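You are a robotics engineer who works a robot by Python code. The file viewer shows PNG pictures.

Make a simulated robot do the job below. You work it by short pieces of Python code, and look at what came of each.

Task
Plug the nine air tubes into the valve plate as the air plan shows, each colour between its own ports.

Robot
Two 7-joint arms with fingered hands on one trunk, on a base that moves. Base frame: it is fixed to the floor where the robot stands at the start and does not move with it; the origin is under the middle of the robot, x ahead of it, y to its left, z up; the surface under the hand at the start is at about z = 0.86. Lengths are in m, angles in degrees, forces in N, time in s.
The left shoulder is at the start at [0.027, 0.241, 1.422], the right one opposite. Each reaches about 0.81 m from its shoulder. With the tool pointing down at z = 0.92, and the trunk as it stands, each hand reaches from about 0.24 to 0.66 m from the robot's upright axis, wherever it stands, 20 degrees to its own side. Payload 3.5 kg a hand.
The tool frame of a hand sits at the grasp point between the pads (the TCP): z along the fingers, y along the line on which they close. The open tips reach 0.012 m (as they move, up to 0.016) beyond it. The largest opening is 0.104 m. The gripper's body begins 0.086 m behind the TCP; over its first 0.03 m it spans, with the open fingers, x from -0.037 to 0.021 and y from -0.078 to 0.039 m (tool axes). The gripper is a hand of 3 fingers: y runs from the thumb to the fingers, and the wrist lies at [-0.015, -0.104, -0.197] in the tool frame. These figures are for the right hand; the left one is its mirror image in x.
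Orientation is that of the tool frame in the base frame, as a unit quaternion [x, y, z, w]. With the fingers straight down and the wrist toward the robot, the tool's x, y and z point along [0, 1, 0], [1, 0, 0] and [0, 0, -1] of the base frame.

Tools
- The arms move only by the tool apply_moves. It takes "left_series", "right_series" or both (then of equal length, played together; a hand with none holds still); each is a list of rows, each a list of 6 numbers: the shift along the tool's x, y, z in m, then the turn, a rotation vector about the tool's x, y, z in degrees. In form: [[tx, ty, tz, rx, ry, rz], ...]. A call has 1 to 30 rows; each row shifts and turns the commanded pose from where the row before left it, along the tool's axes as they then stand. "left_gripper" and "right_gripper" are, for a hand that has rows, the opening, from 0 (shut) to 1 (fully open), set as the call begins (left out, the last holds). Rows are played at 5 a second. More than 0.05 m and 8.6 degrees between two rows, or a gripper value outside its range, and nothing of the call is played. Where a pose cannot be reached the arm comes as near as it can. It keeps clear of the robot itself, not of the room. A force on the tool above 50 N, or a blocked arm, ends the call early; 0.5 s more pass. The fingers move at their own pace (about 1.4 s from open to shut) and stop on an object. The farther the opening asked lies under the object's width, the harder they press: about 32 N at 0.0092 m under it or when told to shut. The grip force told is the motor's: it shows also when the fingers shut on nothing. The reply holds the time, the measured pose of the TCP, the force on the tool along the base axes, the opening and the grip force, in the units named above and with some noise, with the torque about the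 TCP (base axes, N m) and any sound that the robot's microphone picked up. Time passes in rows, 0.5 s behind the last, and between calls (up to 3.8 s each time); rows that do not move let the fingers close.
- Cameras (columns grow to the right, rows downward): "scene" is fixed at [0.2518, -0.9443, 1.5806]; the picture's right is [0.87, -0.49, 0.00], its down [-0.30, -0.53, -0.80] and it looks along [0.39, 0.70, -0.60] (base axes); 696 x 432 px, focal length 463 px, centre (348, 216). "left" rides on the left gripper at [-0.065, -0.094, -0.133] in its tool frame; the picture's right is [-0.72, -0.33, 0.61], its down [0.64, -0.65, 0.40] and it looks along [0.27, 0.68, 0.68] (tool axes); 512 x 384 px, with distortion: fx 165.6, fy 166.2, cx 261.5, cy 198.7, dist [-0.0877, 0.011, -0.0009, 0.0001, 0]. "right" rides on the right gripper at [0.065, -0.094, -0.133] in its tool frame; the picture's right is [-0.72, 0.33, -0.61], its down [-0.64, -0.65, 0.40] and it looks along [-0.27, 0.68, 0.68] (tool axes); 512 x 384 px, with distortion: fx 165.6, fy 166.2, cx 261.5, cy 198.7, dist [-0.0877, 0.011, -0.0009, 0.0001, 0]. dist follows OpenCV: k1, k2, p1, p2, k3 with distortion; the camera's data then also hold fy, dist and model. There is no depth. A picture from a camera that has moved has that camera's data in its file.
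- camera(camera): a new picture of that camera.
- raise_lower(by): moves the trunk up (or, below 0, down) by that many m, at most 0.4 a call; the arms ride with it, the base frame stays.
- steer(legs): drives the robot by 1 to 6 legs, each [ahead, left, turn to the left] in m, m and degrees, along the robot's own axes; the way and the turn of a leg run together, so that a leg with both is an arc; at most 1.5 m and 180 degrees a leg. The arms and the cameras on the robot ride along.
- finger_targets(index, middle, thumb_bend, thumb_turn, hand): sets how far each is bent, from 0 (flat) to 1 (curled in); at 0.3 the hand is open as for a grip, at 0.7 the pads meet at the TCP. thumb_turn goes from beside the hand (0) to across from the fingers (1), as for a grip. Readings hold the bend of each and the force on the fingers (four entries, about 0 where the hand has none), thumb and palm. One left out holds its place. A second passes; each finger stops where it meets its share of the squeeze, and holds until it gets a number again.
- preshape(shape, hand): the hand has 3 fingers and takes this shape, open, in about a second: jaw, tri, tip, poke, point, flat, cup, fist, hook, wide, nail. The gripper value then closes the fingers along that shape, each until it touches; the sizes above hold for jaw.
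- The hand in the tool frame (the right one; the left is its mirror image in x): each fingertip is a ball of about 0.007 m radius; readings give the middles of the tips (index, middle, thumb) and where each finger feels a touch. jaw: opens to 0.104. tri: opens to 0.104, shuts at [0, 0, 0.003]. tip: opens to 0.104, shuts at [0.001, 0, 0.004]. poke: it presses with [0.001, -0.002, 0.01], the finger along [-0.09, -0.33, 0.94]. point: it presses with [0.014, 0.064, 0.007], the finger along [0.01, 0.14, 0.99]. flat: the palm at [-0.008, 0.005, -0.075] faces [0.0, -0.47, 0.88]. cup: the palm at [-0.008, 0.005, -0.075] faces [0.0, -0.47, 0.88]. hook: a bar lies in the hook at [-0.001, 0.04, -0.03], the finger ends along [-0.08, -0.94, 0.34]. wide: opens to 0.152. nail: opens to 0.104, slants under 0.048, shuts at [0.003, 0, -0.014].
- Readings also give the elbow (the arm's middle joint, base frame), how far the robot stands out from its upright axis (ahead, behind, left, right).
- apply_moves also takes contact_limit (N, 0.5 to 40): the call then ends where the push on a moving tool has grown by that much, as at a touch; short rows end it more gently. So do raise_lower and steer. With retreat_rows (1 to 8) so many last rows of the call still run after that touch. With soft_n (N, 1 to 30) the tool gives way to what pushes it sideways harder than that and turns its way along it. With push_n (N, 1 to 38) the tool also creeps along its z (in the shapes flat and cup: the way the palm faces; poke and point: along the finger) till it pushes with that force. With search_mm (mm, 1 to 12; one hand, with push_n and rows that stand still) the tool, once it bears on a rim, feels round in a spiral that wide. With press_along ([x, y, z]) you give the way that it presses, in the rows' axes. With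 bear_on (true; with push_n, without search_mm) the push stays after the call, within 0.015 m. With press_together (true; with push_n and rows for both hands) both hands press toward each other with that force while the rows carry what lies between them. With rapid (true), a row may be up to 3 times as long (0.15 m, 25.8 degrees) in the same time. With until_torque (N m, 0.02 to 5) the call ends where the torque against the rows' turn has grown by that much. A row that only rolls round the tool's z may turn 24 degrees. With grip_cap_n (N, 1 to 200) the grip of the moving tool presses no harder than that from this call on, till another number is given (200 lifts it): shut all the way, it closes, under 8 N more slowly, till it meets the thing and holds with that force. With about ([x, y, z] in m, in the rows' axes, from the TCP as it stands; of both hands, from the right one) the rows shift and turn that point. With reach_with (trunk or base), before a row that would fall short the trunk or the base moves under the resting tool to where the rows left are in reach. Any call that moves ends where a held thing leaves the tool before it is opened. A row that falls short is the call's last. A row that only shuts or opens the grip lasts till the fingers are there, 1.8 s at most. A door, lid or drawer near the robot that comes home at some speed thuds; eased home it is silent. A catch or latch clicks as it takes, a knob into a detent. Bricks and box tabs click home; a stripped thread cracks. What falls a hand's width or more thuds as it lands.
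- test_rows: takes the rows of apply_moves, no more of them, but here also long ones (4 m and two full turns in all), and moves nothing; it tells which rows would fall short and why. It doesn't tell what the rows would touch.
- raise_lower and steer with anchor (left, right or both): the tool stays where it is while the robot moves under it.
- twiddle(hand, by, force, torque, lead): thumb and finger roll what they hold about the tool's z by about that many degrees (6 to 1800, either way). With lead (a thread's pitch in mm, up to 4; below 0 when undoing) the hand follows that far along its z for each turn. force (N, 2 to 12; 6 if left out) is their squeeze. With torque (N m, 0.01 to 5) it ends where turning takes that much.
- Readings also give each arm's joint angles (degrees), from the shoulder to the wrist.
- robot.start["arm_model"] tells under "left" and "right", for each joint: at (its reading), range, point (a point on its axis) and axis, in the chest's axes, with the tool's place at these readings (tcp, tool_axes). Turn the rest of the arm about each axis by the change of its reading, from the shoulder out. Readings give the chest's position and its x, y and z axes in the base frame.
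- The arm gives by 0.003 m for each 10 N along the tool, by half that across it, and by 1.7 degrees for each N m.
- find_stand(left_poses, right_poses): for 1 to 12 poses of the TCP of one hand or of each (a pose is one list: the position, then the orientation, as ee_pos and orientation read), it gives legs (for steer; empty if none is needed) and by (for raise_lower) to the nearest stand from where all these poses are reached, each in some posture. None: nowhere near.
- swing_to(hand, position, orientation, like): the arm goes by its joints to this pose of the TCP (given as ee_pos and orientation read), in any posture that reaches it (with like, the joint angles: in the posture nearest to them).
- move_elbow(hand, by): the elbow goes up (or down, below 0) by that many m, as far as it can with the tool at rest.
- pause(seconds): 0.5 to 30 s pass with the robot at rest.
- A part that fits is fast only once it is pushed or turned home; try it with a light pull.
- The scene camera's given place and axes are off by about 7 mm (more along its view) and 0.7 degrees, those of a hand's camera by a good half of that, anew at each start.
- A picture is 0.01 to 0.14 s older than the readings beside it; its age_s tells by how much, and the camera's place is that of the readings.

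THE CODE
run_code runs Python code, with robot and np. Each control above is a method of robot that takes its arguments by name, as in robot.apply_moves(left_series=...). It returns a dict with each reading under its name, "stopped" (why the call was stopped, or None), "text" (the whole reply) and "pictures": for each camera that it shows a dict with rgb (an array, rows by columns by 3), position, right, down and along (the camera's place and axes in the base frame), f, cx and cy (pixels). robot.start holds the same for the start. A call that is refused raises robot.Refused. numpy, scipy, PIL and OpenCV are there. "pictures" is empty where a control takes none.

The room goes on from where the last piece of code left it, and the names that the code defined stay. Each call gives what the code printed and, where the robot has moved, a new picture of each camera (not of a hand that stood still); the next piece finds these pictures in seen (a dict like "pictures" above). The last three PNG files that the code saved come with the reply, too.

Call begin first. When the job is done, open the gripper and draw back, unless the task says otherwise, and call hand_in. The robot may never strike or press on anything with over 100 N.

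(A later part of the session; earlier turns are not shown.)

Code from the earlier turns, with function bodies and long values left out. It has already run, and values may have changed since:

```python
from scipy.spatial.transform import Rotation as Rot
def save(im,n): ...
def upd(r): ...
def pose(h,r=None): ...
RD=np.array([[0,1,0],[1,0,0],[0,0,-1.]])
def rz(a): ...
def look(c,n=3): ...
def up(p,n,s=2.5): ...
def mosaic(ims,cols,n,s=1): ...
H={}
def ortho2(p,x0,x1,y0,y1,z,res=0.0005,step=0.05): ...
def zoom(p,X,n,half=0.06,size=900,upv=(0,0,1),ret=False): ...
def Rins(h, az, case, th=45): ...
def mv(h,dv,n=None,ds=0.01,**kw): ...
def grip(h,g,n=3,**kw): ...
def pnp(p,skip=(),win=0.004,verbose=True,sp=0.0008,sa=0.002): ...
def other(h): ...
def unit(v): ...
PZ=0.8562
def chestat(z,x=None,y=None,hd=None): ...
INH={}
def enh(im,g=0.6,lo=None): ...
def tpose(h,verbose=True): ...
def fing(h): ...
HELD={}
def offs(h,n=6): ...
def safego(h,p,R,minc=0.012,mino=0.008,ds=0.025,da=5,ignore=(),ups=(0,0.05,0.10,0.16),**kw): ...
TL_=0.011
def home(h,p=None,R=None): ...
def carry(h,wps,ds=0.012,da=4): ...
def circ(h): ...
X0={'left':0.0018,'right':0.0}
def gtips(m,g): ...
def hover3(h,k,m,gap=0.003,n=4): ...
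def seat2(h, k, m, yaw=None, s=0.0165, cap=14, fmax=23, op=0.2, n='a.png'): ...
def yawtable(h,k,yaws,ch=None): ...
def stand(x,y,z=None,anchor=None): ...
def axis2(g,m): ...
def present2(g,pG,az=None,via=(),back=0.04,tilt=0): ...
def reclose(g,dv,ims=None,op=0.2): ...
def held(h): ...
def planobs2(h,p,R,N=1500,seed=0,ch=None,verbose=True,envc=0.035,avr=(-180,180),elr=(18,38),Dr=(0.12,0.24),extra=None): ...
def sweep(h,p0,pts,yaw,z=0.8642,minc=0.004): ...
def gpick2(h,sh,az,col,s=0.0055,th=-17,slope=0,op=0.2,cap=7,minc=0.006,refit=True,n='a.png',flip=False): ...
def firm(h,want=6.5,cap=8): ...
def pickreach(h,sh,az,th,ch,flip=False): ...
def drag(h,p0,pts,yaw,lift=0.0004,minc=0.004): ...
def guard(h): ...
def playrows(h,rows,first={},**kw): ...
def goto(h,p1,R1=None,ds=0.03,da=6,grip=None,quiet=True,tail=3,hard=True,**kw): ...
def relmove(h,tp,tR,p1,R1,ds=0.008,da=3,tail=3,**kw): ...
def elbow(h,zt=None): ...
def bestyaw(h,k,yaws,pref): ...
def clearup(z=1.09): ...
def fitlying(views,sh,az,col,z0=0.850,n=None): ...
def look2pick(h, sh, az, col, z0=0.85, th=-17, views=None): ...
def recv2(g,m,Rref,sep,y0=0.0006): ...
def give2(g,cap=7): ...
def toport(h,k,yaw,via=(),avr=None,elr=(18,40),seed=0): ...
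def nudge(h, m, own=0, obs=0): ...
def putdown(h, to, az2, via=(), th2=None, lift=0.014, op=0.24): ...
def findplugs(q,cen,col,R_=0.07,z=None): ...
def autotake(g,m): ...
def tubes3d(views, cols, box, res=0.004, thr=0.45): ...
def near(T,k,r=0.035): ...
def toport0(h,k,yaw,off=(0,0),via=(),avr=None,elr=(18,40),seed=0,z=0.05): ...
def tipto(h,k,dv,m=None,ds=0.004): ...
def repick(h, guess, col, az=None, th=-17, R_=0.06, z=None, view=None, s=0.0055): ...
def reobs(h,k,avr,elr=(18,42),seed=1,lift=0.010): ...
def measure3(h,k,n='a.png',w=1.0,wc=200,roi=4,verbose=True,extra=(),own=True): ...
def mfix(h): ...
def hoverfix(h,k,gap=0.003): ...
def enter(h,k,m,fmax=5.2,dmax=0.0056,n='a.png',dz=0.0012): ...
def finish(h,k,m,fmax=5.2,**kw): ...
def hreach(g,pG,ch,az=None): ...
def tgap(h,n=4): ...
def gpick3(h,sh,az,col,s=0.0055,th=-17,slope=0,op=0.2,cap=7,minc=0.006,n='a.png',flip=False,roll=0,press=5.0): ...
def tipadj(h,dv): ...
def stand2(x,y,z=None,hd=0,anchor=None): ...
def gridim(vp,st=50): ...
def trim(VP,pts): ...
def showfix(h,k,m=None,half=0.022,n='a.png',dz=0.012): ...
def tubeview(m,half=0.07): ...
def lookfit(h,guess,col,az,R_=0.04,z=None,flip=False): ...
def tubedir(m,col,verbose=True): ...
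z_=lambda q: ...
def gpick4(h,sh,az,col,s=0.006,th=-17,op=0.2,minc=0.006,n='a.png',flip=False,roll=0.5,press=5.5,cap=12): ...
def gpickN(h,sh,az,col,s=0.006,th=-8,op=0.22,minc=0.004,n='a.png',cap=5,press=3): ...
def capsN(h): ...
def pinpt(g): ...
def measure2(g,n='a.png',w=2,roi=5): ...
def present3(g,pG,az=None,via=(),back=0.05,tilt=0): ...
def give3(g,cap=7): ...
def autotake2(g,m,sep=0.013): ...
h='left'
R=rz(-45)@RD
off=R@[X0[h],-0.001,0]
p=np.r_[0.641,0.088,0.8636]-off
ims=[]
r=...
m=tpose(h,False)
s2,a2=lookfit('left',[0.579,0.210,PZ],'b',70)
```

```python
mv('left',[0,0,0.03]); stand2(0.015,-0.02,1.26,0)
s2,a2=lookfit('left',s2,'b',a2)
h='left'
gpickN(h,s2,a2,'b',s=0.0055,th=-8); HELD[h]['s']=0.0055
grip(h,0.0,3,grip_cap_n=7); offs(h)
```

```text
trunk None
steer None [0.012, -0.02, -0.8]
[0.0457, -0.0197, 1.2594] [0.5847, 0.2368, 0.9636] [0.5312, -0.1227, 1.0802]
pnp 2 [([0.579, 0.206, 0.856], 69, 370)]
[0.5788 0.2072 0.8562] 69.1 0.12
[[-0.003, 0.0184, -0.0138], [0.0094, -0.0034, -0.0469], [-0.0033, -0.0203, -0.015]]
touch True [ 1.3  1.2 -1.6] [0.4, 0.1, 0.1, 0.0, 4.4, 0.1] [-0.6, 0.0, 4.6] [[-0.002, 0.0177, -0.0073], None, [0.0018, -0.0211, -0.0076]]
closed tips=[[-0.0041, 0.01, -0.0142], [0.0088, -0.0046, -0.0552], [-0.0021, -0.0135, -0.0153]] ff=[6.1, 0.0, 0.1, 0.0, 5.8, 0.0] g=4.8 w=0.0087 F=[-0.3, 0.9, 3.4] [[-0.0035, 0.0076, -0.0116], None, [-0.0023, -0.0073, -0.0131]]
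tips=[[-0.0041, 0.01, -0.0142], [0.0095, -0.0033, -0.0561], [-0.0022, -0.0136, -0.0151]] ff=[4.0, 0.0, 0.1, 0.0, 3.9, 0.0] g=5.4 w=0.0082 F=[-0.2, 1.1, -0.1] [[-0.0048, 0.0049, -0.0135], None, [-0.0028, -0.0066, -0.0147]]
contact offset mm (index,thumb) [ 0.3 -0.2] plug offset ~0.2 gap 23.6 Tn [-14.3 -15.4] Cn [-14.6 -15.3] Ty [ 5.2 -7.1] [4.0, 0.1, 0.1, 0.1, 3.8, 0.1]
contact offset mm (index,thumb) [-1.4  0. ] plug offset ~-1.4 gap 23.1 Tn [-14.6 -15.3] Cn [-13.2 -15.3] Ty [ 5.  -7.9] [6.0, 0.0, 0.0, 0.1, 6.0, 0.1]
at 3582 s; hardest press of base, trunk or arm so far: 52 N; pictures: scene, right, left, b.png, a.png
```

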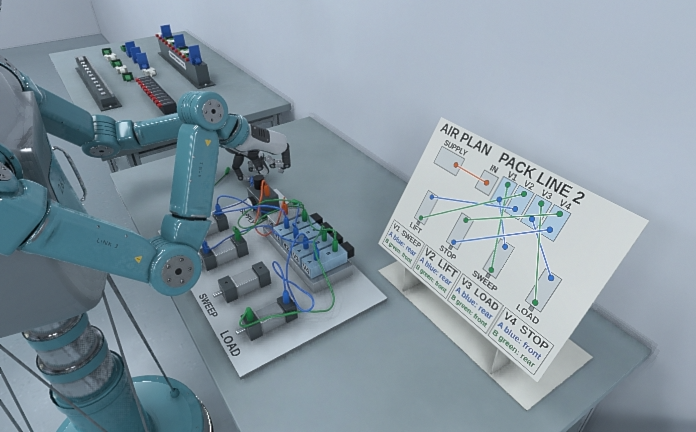

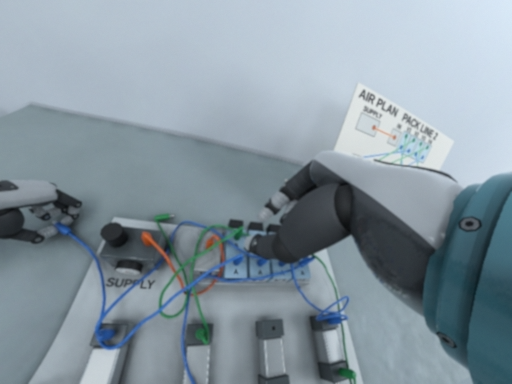

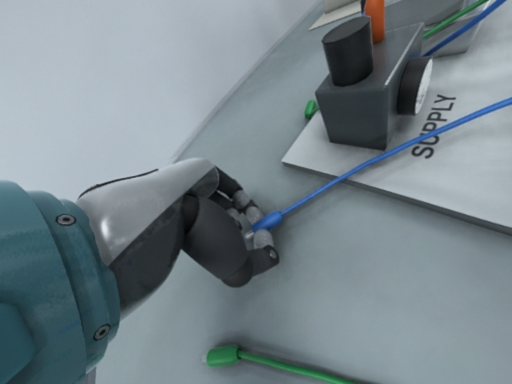

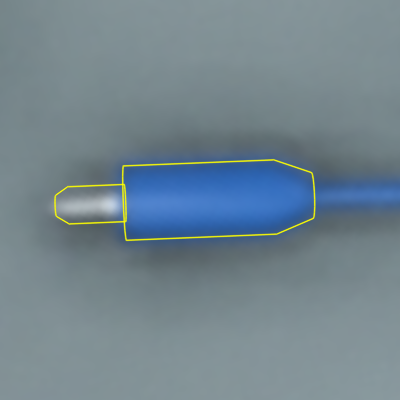

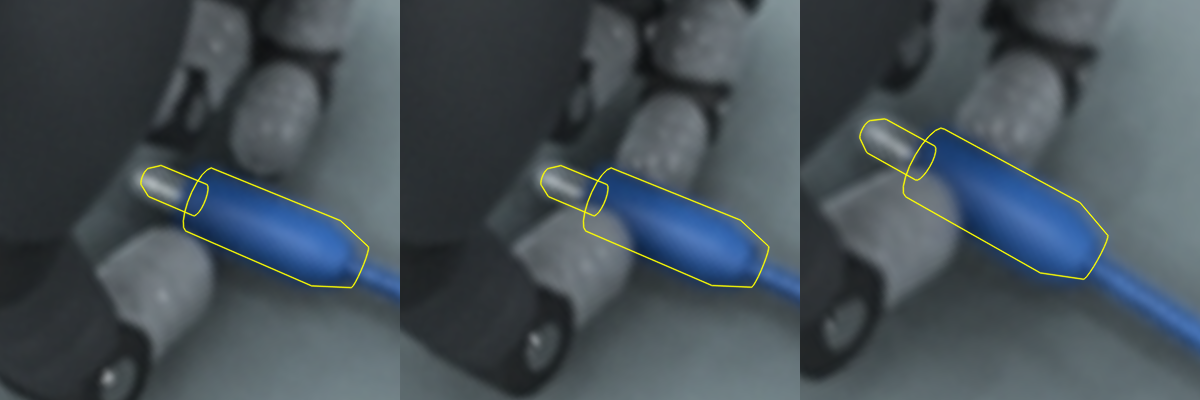

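```python
g='left'
safego('right',[0.48,-0.20,1.12],pose('right')[1])
carry(g,[([0.55,0.20,0.93],Rins(g,-108,2,75)),([0.49,0.17,1.0],Rins(g,-105,2,55)),([0.44,0.12,1.06],Rins(g,-103,2,40))],ds=0.01,da=3.5)
offs(g,3)
qr=pnp(look('right',2),verbose=False)[0]; qs=look('scene',2)
mosaic([enh(zoom(qr,[0.47,0.02,0.97],None,0.16,700)['rgb'],0.8),enh(zoom(qs,[0.47,0.02,0.97],None,0.16,700)['rgb'],0.8)],2,'a.png')
```

```text
carried [7.1, 0.0, 0.0, 0.1, 7.0, 0.1] [-0.1, 0.5, 0.7]
contact offset mm (index,thumb) [ 1.3 -0. ] plug offset ~1.3 gap 21.9 Tn [-14.  -15.3] Cn [-15.3 -15.3] Ty [ 4.7 -8.2] [6.6, 0.0, 0.0, 0.0, 6.7, 0.0]
at 3596 s; hardest press of base, trunk or arm so far: 52 N; pictures: scene, right, left, a.png
```

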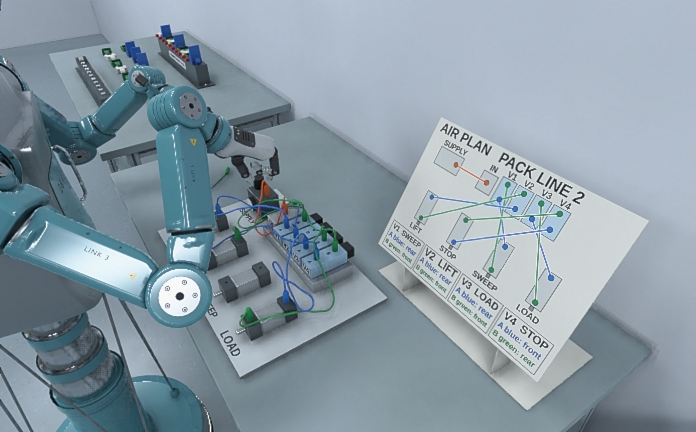

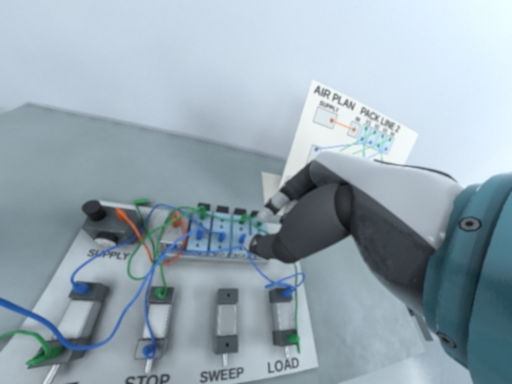

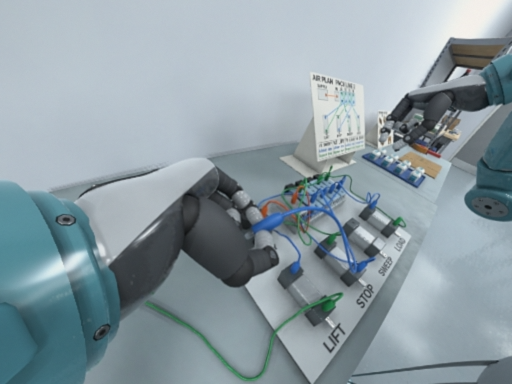

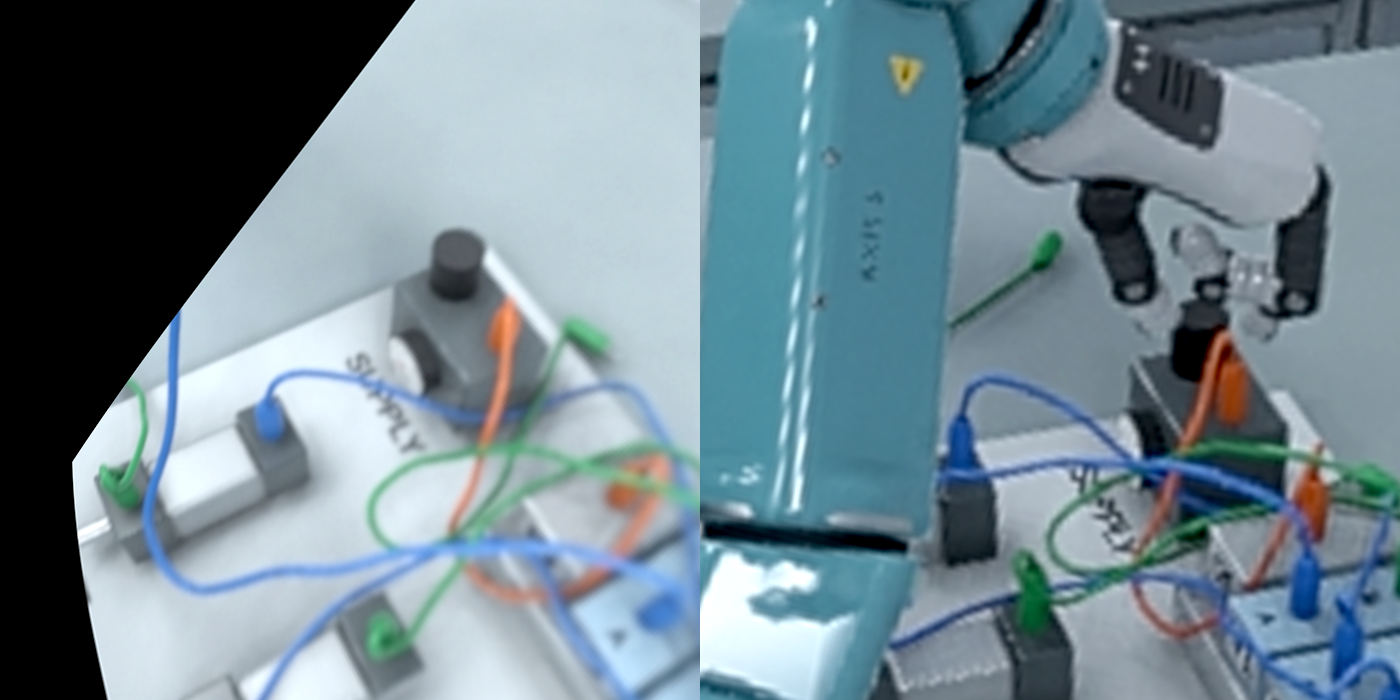

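```python
m=present3(g,[0.49,-0.05,1.06],-103,via=[([0.46,0.04,1.07],Rins(g,-103,2,20))],back=0.06)
tubeview(m); tubedir(m,'b')
```

```text
elbow up left 0.997 -> 1.0544 None
elbow up left 1.0 -> 1.0536 None
carried [7.7, 0.1, 0.0, 0.0, 7.8, 0.0] [-1.8, -0.1, -0.8]
pnp 0 5 rms 0.17 giver frame [  5.4  -1.7 -13.3] [ 0.985  0.023 -0.173] s 5.4 off 1.8 | in receiver [ 4.2 -0.2 59.7] [-0.015 -0.057  0.998]
tips=[[-0.0034, 0.0085, -0.0132], [0.0088, -0.0031, -0.058], [-0.0016, -0.0121, -0.0149]] ff=[6.8, 0.0, 0.0, 0.1, 6.8, 0.0] g=7.3 w=0.0062 F=[0.9, 0.5, -0.2]
r,height,angle from thumb (+ = toward tool +x) [(12, -1, 5, 270), (20, 22, 25, 113), (28, 21, 28, 126), (36, 18, 31, 105), (45, 3, 35, 96)]
at 3615 s; hardest press of base, trunk or arm so far: 52 N; pictures: scene, right, left, a.png, b.png
```

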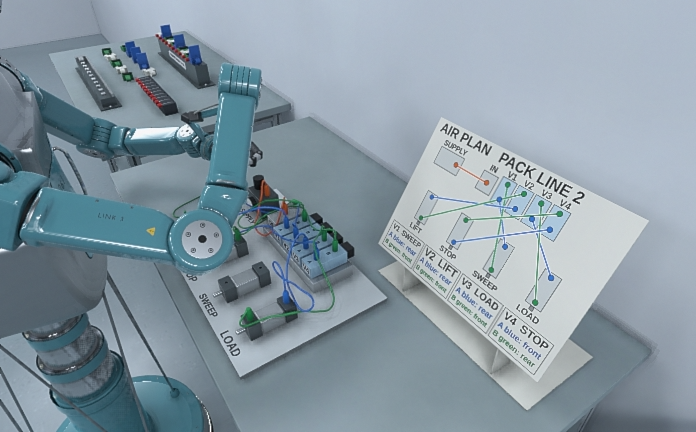

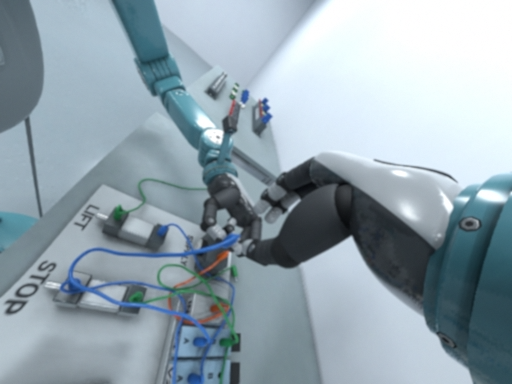

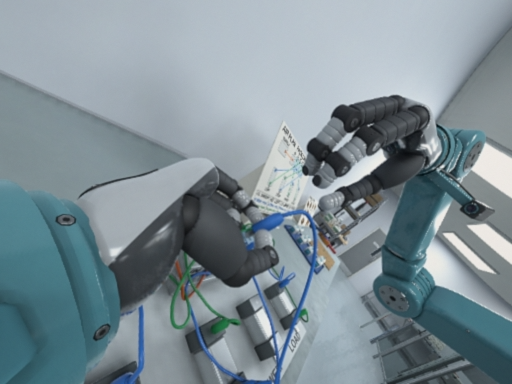

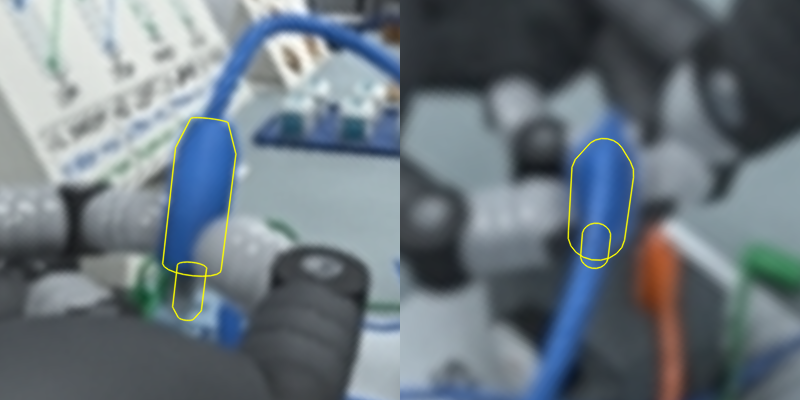

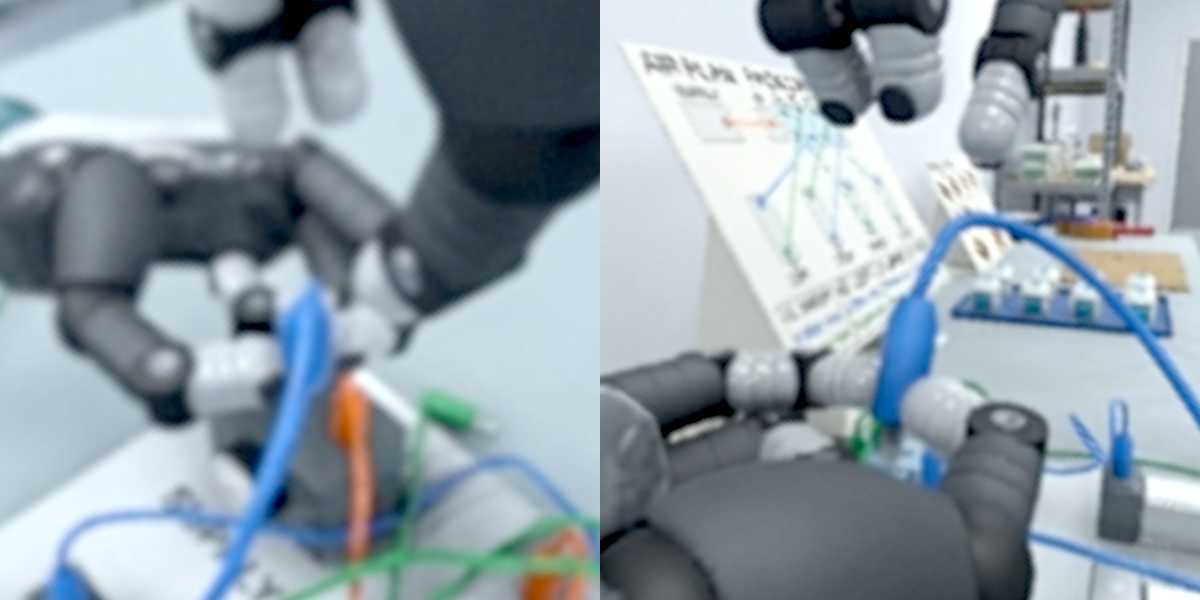

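```python
m['Rref']=rz(12)@m['Rref']
autotake2(g,m)
```

```text
pnp 0 5 rms 0.20 giver frame [  5.3  -1.8 -14. ] [ 0.976  0.018 -0.217] s 5.5 off 1.3 | in receiver [-0.2  0.2 33.8] [0.017 0.049 0.999]
at [-0.4 -0.3  0. ] ff [0.1, 0.1, 0.0, 0.0, 0.0, 0.0] [6.8, 0.0, 0.0, 0.0, 6.8, 0.0]
recv tips=[[0.0089, 0.0094, 0.0045], [-0.0096, 0.0091, 0.005], [-0.0001, -0.0108, 0.003]] ff=[0.0, 3.3, 0.1, 0.1, 4.5, 0.1] g=4.1 w=0.0024 F=[1.7, 1.4, 2.6] [-0.2  1.4 12.2]
giver tips=[[-0.0038, 0.0089, -0.0137], [0.0089, -0.0028, -0.0578], [-0.0013, -0.0141, -0.0154]] ff=[6.2, 0.1, 0.0, 0.0, 9.6, 0.0] g=7.2 w=0.0074 F=[-0.4, -2.0, -3.2]
open F [0.0, 0.19, -0.15] None [3.5, 0.0, 0.0, 0.0, 3.5, 0.1]
recv tips=[[0.0094, 0.0076, 0.0036], [-0.009, 0.0092, 0.004], [-0.0005, -0.0115, 0.0028]] ff=[0.0, 2.4, 0.1, 0.1, 3.4, 0.0] g=3.5 w=0.0041 F=[-0.7, -0.2, 1.9] [-0.5  0.6 12.1] [0.05, 1.29, 1.42] [[0.0104, 0.0066, 0.0089], [-0.0049, 0.0059, 0.004], [-0.0011, -0.0061, 0.0028]]
giver tips=[[-0.0039, 0.0091, -0.014], [0.0083, -0.0017, -0.0578], [-0.0025, -0.0141, -0.0146]] ff=[5.7, 0.0, 0.0, 0.1, 7.7, 0.0] g=6.9 w=0.0069 F=[-0.2, -1.2, -3.2]
open F [-0.33, -0.27, -0.34] None [4.1, 0.0, 0.1, 0.1, 4.2, 0.1]
recv tips=[[0.0088, 0.0096, 0.0049], [-0.0082, 0.0102, 0.0038], [-0.0004, -0.0109, 0.0032]] ff=[0.0, 2.6, 0.0, 0.1, 4.0, 0.0] g=2.8 w=0.0036 F=[1.5, 1.5, 1.2] [-0.   1.2 12.1] [0.76, 0.95, 0.76] [[0.0116, 0.0091, 0.0101], [-0.0041, 0.0058, 0.0038], [-0.0002, -0.0045, 0.0038]]
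giver tips=[[-0.0034, 0.0102, -0.0124], [0.0097, -0.0029, -0.0542], [-0.0018, -0.0138, -0.0149]] ff=[4.1, 0.0, 0.0, 0.0, 6.9, 0.0] g=3.3 w=0.0068 F=[-0.6, -0.9, -0.7]
Traceback (most recent call last):
  File "code345", line 2, in <module>
    autotake2(g,m)
    ~~~~~~~~~^^^^^
  File "code325", line 6, in autotake2
    if i==2 or abs(c[0])>5 or abs(c[1])>6 or not held(g): raise Stop('uneven')
                                                          ^^^^^^^^^^^^^^^^^^^^
Stop: uneven
at 3636 s; hardest press of base, trunk or arm so far: 52 N; pictures: scene, right, a.png
```

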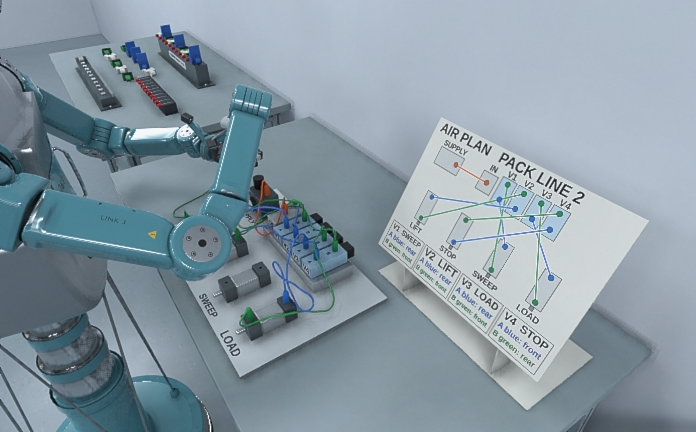

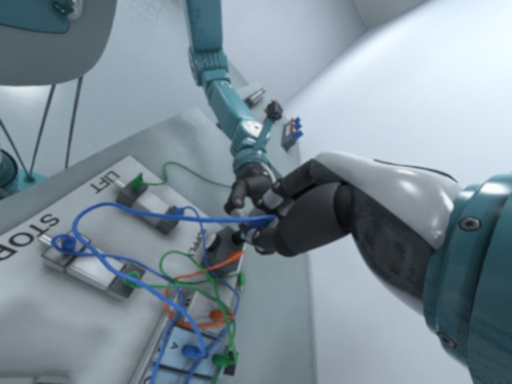

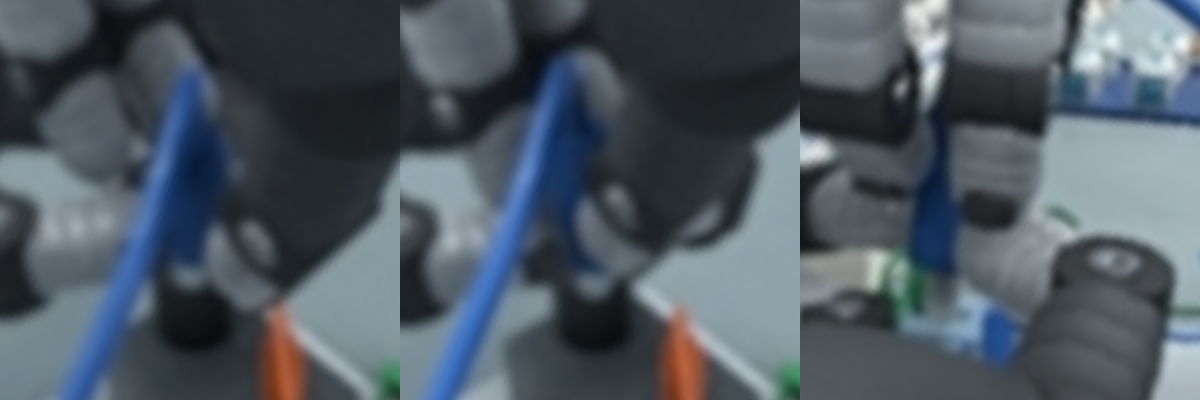

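```python
reclose(g,[0,0,-0.002])
```

```text
open F [-0.22, 0.31, -0.15] None [4.1, 0.0, 0.0, 0.1, 4.1, 0.0]
recv tips=[[0.01, 0.0079, 0.0041], [-0.0098, 0.0088, 0.0041], [0.0002, -0.0128, 0.0033]] ff=[2.1, 2.7, 0.0, 0.1, 3.4, 0.0] g=3.0 w=0.0038 F=[-0.8, 0.8, 1.6] [-0.3  0.1 12.9] [0.08, 0.44, 0.41] [[0.0058, 0.005, 0.0051], [-0.0054, 0.0052, 0.0038], [-0.0007, -0.0062, 0.0033]]
giver tips=[[-0.0034, 0.0102, -0.0124], [0.0097, -0.0029, -0.0542], [-0.0021, -0.0139, -0.0153]] ff=[4.1, 0.0, 0.0, 0.0, 4.2, 0.0] g=3.1 w=0.0069 F=[0.0, -0.4, -1.1]
at 3641 s; hardest press of base, trunk or arm so far: 52 N; pictures: scene, a.png
```

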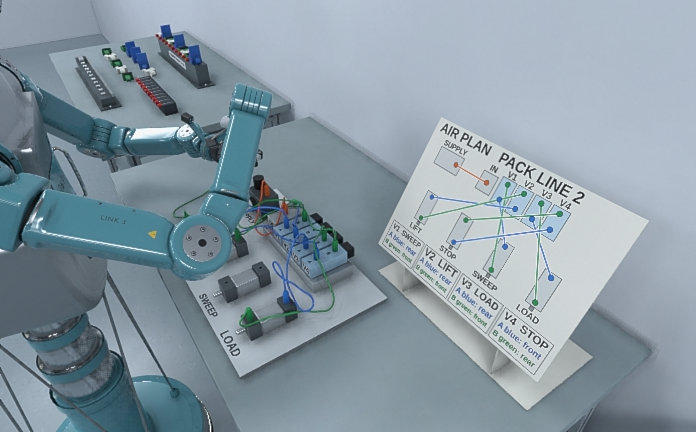

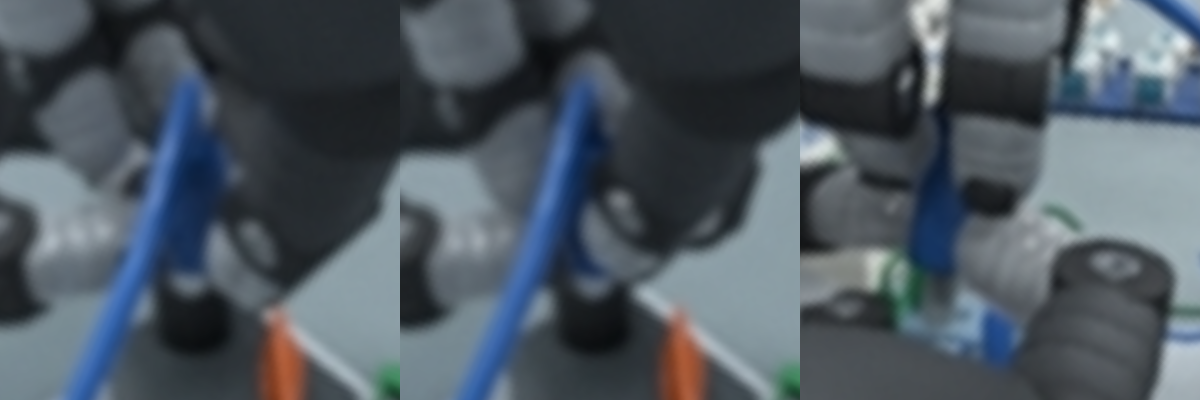

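```python
give3(g); h='right'
for b in((-0.02,-0.02),(-0.04,-0.1),(-0.04,-0.18),(0.0,-0.1)):
    print(b,yawtable(h,'SWr',[0,20,40,60,80,100],chestat(1.26,b[0],b[1],0)))
qr=pnp(look('right',2),verbose=False)[0]; qs=look('scene',2); up(qr,'a.png',2)
```

```text
recv tips=[[0.01, 0.0079, 0.0041], [-0.0085, 0.008, 0.0042], [-0.0008, -0.0104, 0.0032]] ff=[1.7, 3.4, 0.0, 0.0, 5.2, 0.0] g=4.9 w=0.0038 F=[-0.6, 0.5, -0.4] [ 0.7  1.  11.5]
(-0.02, -0.02) [(0, 24, 8.3, 'cyl'), (20, 26, 8.3, 'cyl'), (40, 32, 8.3, 'cyl'), (60, 40, 8.3, 'cyl'), (80, 45, 8.3, 'cyl'), (100, 47, 8.3, 'cyl')]
(-0.04, -0.1) [(0, 23, 8.3, 'cyl'), (20, 33, 8.3, 'cyl'), (40, 38, 8.3, 'cyl'), (60, 45, 8.3, 'cyl'), (80, 46, 8.3, 'cyl'), (100, 55, 8.3, 'cyl')]
(-0.04, -0.18) [(0, 21, 8.3, 'cyl'), (20, 32, 8.3, 'cyl'), (40, 42, 8.3, 'cyl'), (60, 45, 8.3, 'cyl'), (80, 45, 8.3, 'cyl'), (100, 41, 8.3, 'cyl')]
(0.0, -0.1) [(0, 19, 8.3, 'cyl'), (20, 24, 8.3, 'cyl'), (40, 28, 8.3, 'cyl'), (60, 35, 8.3, 'cyl'), (80, 44, 8.3, 'cyl'), (100, 53, 8.3, 'cyl')]
at 3650 s; hardest press of base, trunk or arm so far: 52 N; pictures: scene, left, a.png
```

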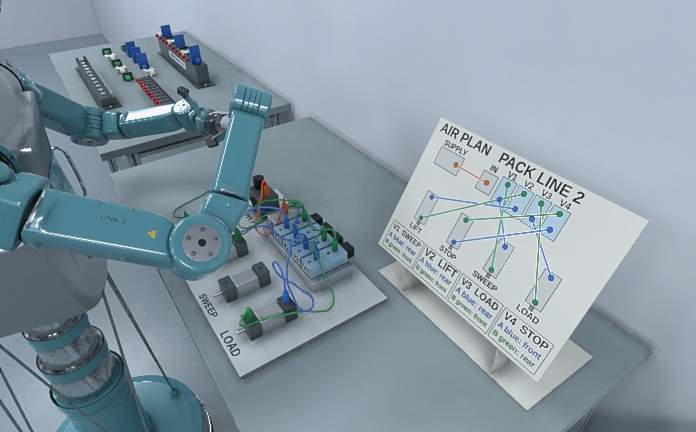

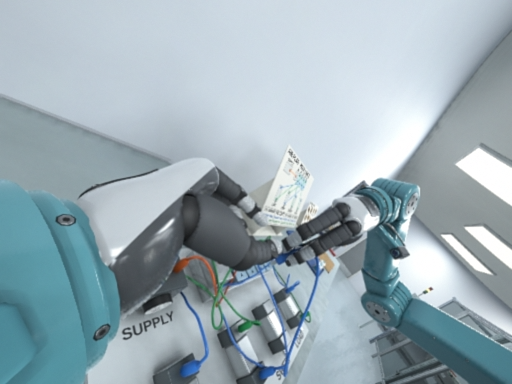

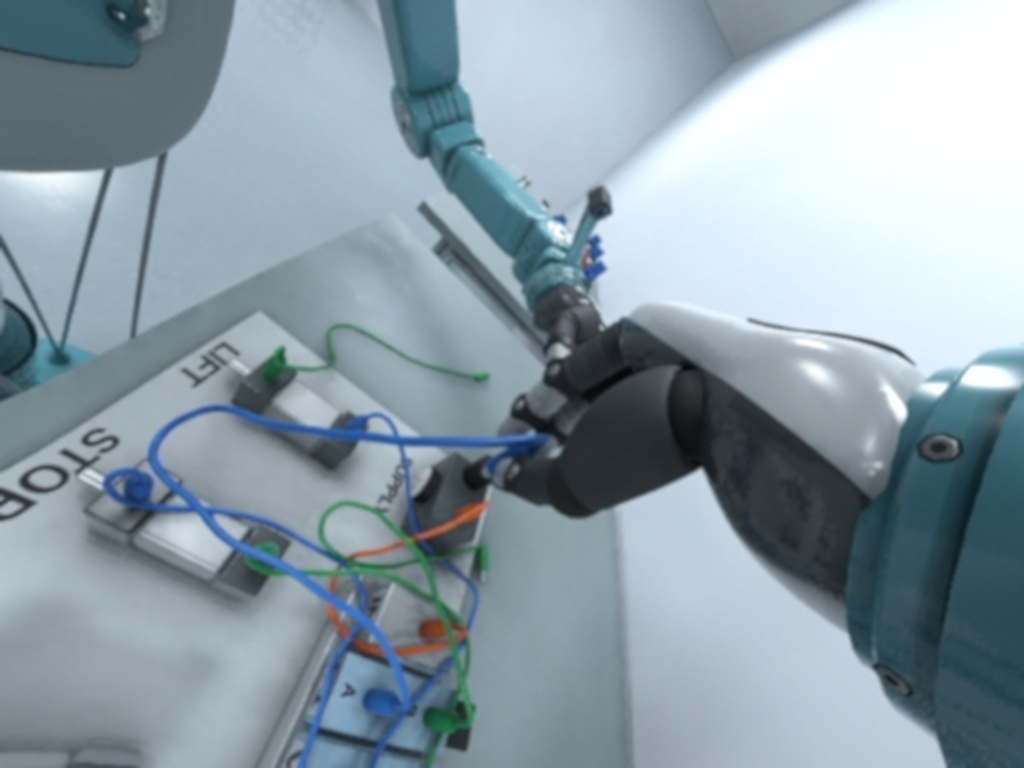

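```python
home('left',[0.47,0.16,1.12],Rins('left',-90,2,60))
stand2(-0.04,-0.13,1.26,0); print(fing(h))
k='SWr'; yaw=75
m=toport0(h,k,yaw,avr=(-170,30),z=0.07)
```

```text
elbow left None [0.2171, 0.4483, 1.1284] [45.0, 52.3, -22.4, 129.2, 63.4, -81.6, 63.0]
steer None [-0.0413, -0.1303, -0.8]
[-0.0071, -0.1314, 1.2606] [0.4169, 0.0477, 1.1227] [0.437, -0.1514, 1.0829]
tips=[[0.01, 0.0079, 0.0041], [-0.0085, 0.008, 0.0042], [0.0006, -0.013, 0.0031]] ff=[3.3, 5.2, 0.0, 0.0, 5.8, 0.1] g=4.7 w=0.004 F=[-0.2, -0.3, 0.2]
obs score 0.453 av -55 (own 40) el 40 D 0.202 nf 10 margin 38 [ 0.5081 -0.0598  0.9673] [ 0.38  0.37 -0.85] 27
carried [3.4, 5.3, 0.0, 0.0, 5.7, 0.0] [-0.3, 0.1, -0.2]
pnp 10 6 d [ 0.147 -0.099 -0.984] rms 0.116 inhand [-0.7  0.2 24.2] [-0.165 -0.056  0.985] circ [ 0.3  0.7 12.1] tip-hole [ 6.3 -1.1 36. ]
at 3665 s; hardest press of base, trunk or arm so far: 52 N; pictures: scene, right, left, a.png
```

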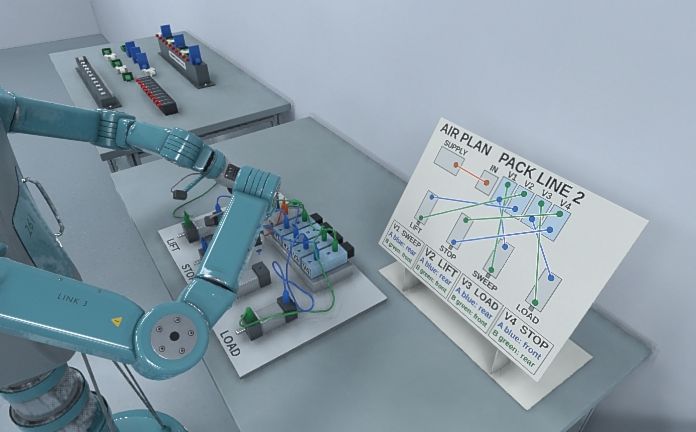

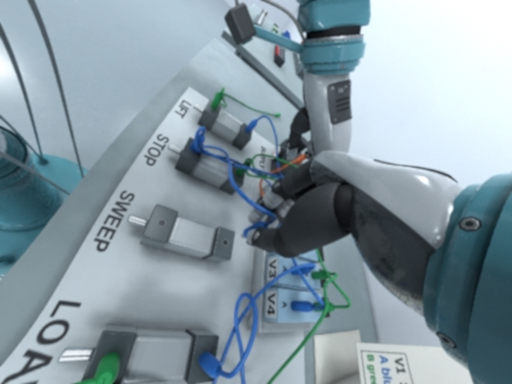

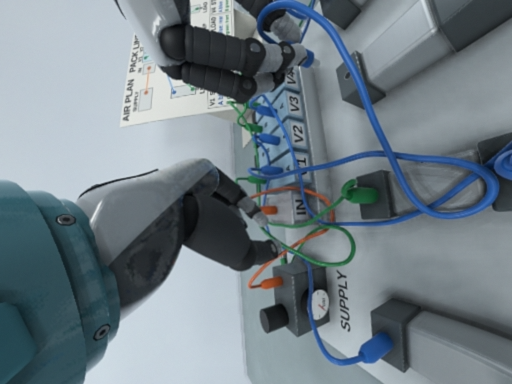

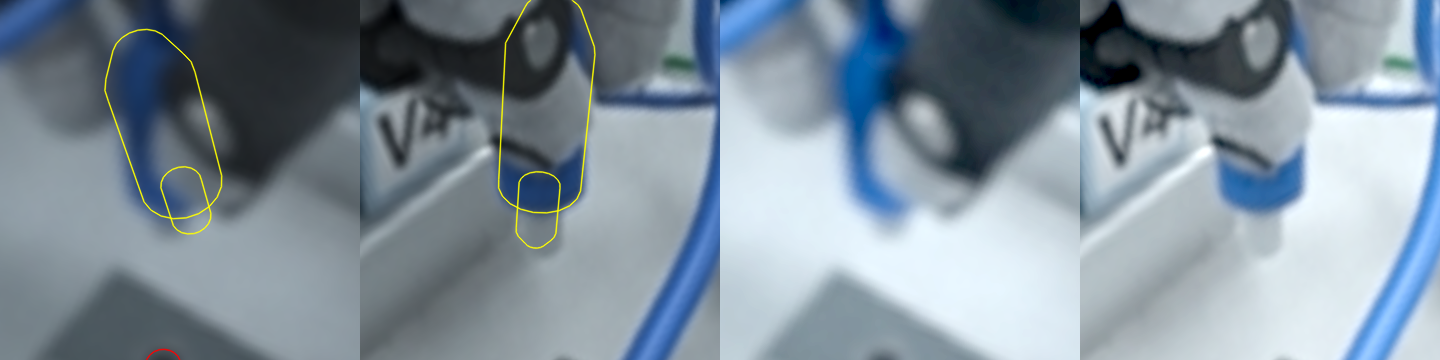

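```python
INH[h]=(np.array([X0[h]+0.0003,0.0003,0.0245]),np.array([0,0,1.]))
tipto(h,k,[0,0,12])
def views2(h,k,half=0.02,dz=0.016,extra=()):
    m=mfix(h); qb=pnp(look(other(h),4),verbose=False)[0]; qa=pnp(look(h,4),verbose=False)[0]; m['qb']=qb
    VP=[zoom(q,H[k]+[0,0,dz],None,half,600) for q in [qa,qb]+list(extra)]
    mosaic([gridim(vp) for vp in VP],len(VP),'a.png'); print('pnp',qa['npnp'],qb['npnp'])
    return m,VP
m,VP=views2(h,k)
```

```text
pnp 9 6
at 3666 s; hardest press of base, trunk or arm so far: 52 N; pictures: scene, right, a.png
```

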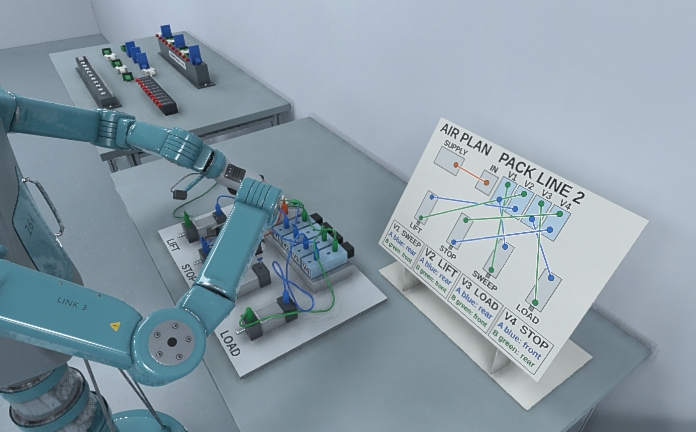

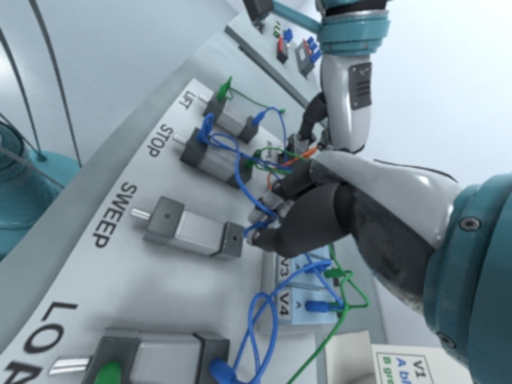

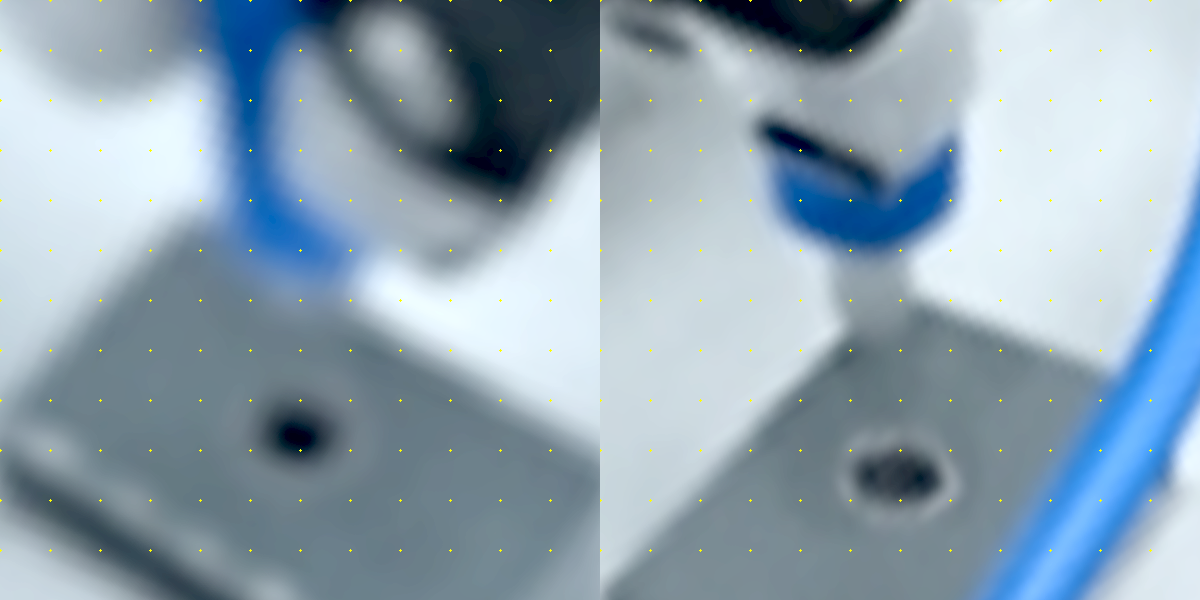

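```python
q1=m['qb']; EX=[(q1,m['tp'],m['tR'])]
p_,R_=pose(h)
obs_=[]
for avr in((-40,10),(-150,-85),(-85,-40)):
    obs_.append(planobs3(h,H[k]+[0,0,0.045],R_,N=1500,avr=avr,elr=(12,30),Dr=(0.12,0.28),azo_=130))
```

```text
obs score 0.533 av 9 (own 130) el 27 D 0.245 nf 11 margin 14 [ 0.3442 -0.1491  0.9387] [ 0.09  0.44 -0.9 ] 48
obs score 0.598 av -105 (own 130) el 27 D 0.279 nf 13 margin 26 [ 0.4664 -0.126   1.0011] [ 0.21 -0.72 -0.67] 6
no observer 0
at 3666 s; hardest press of base, trunk or arm so far: 52 N; pictures: none, as the robot has not moved
```

```python
ob=obs_[1]; safego('left',ob[0],ob[1])
m,VP=views2(h,k,extra=[q1])
```

```text
pnp 9 7
at 3672 s; hardest press of base, trunk or arm so far: 52 N; pictures: scene, left, a.png
```

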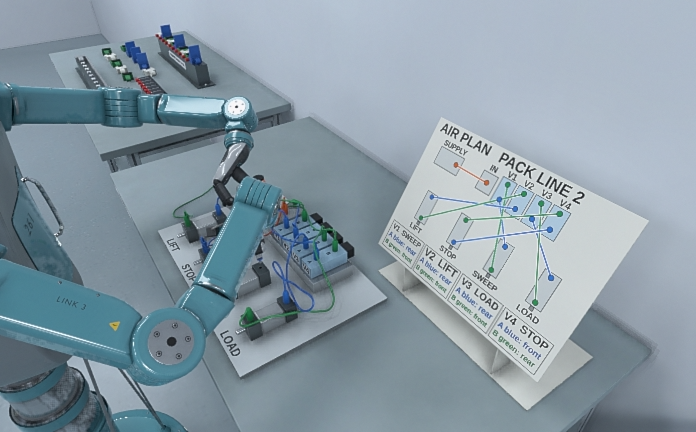

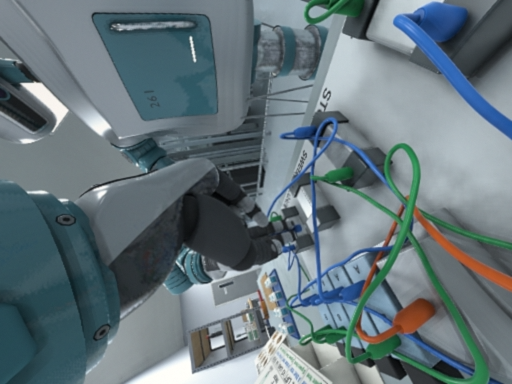

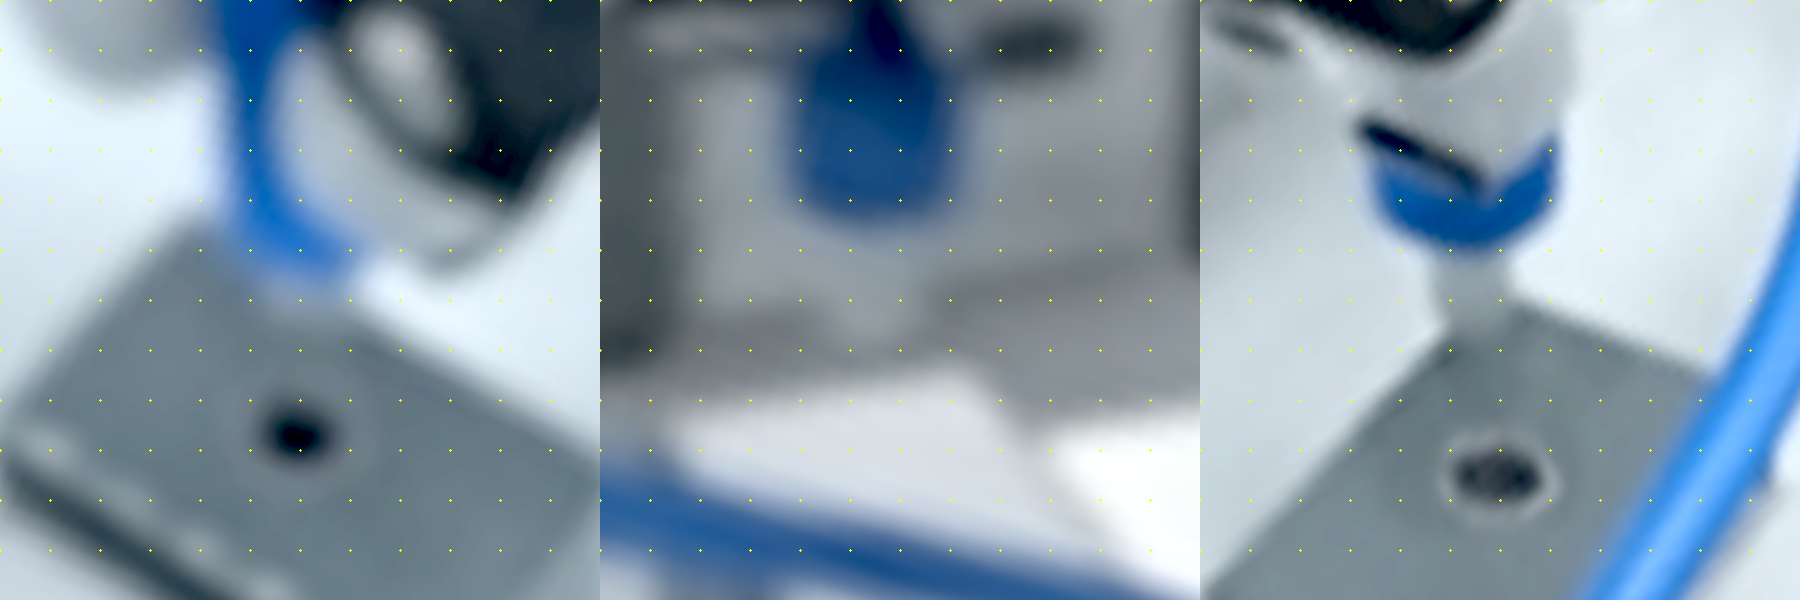

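```python
sh_=trim(VP,[(290,222),(272,188),(265,188)]); tp_=trim(VP,[(305,298),(268,338),(272,322)])
print(sh_,tp_)
m=measure3(h,k,roi=5,extra=EX,own=False,w=3,n='b.png')
```

```text
(array([ 0.4495, -0.2074,  0.9247]), [23.180440609192335, 10.269747452543797, 13.565782258297226]) (array([ 0.45  , -0.2075,  0.9139]), [5.459044948222784, 6.5785476717718865, 1.9872221895907958])
pnp 9 7 d [-0.202 -0.07  -0.977] rms 0.165 inhand [ 1.4 -0.3 21.9] [ 0.178 -0.12   0.977] circ [ 0.3  0.7 12.1] tip-hole [-0.8 -1.2 15. ]
at 3672 s; hardest press of base, trunk or arm so far: 52 N; pictures: b.png
```

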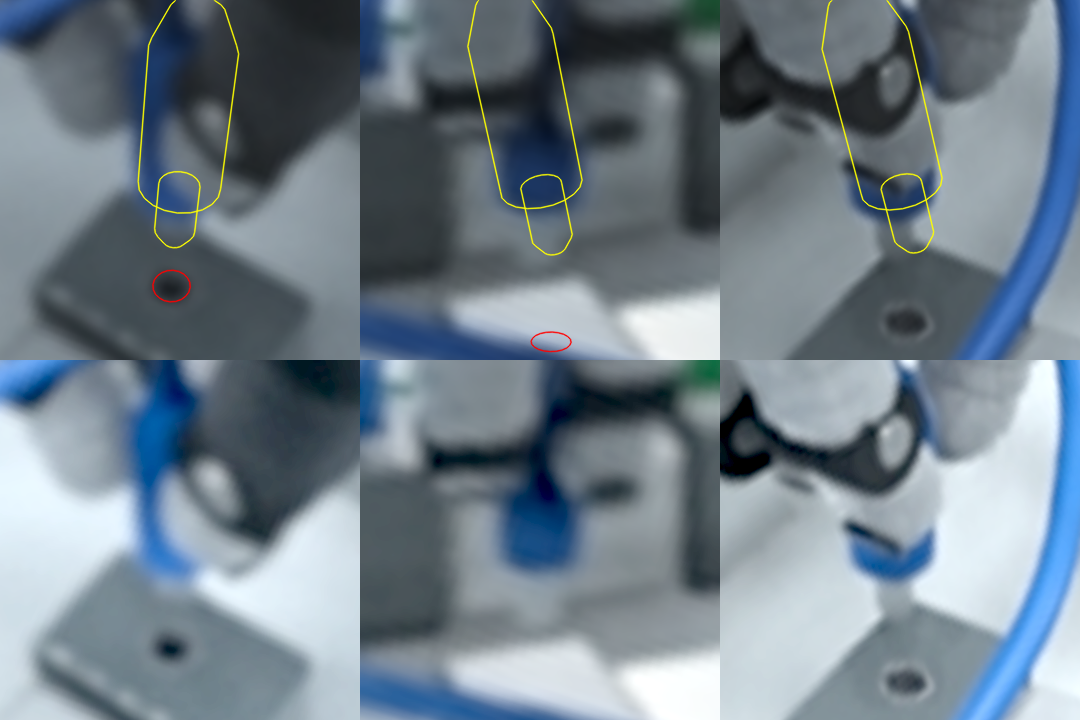

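```python
def setinh(h,tip,d):
    mm=tpose(h,False); d=unit(np.array(d,float)); sh=np.array(tip)-TL_*d; INH[h]=(mm['tR'].T@(sh-mm['tp']),mm['tR'].T@d); print(np.round(INH[h][0]*1e3,1),np.round(INH[h][1],3))
setinh(h,tp_[0]+[0,0,-0.0003],[0.025,0,-1])
st=q1['state']; safego('left',st['left_ee_pos'],Rot.from_quat(st['left_orientation']).as_matrix())
m=hoverfix(h,k); m=showfix(h,k,m)
```

```text
[ 1.5  0.9 23.3] [-0.022  0.007  1.   ]
pnp 8 6 tip [-0.3 -0.2  2.7] [-0.006  0.004 -1.   ]
at 3680 s; hardest press of base, trunk or arm so far: 52 N; pictures: scene, right, left, a.png
```

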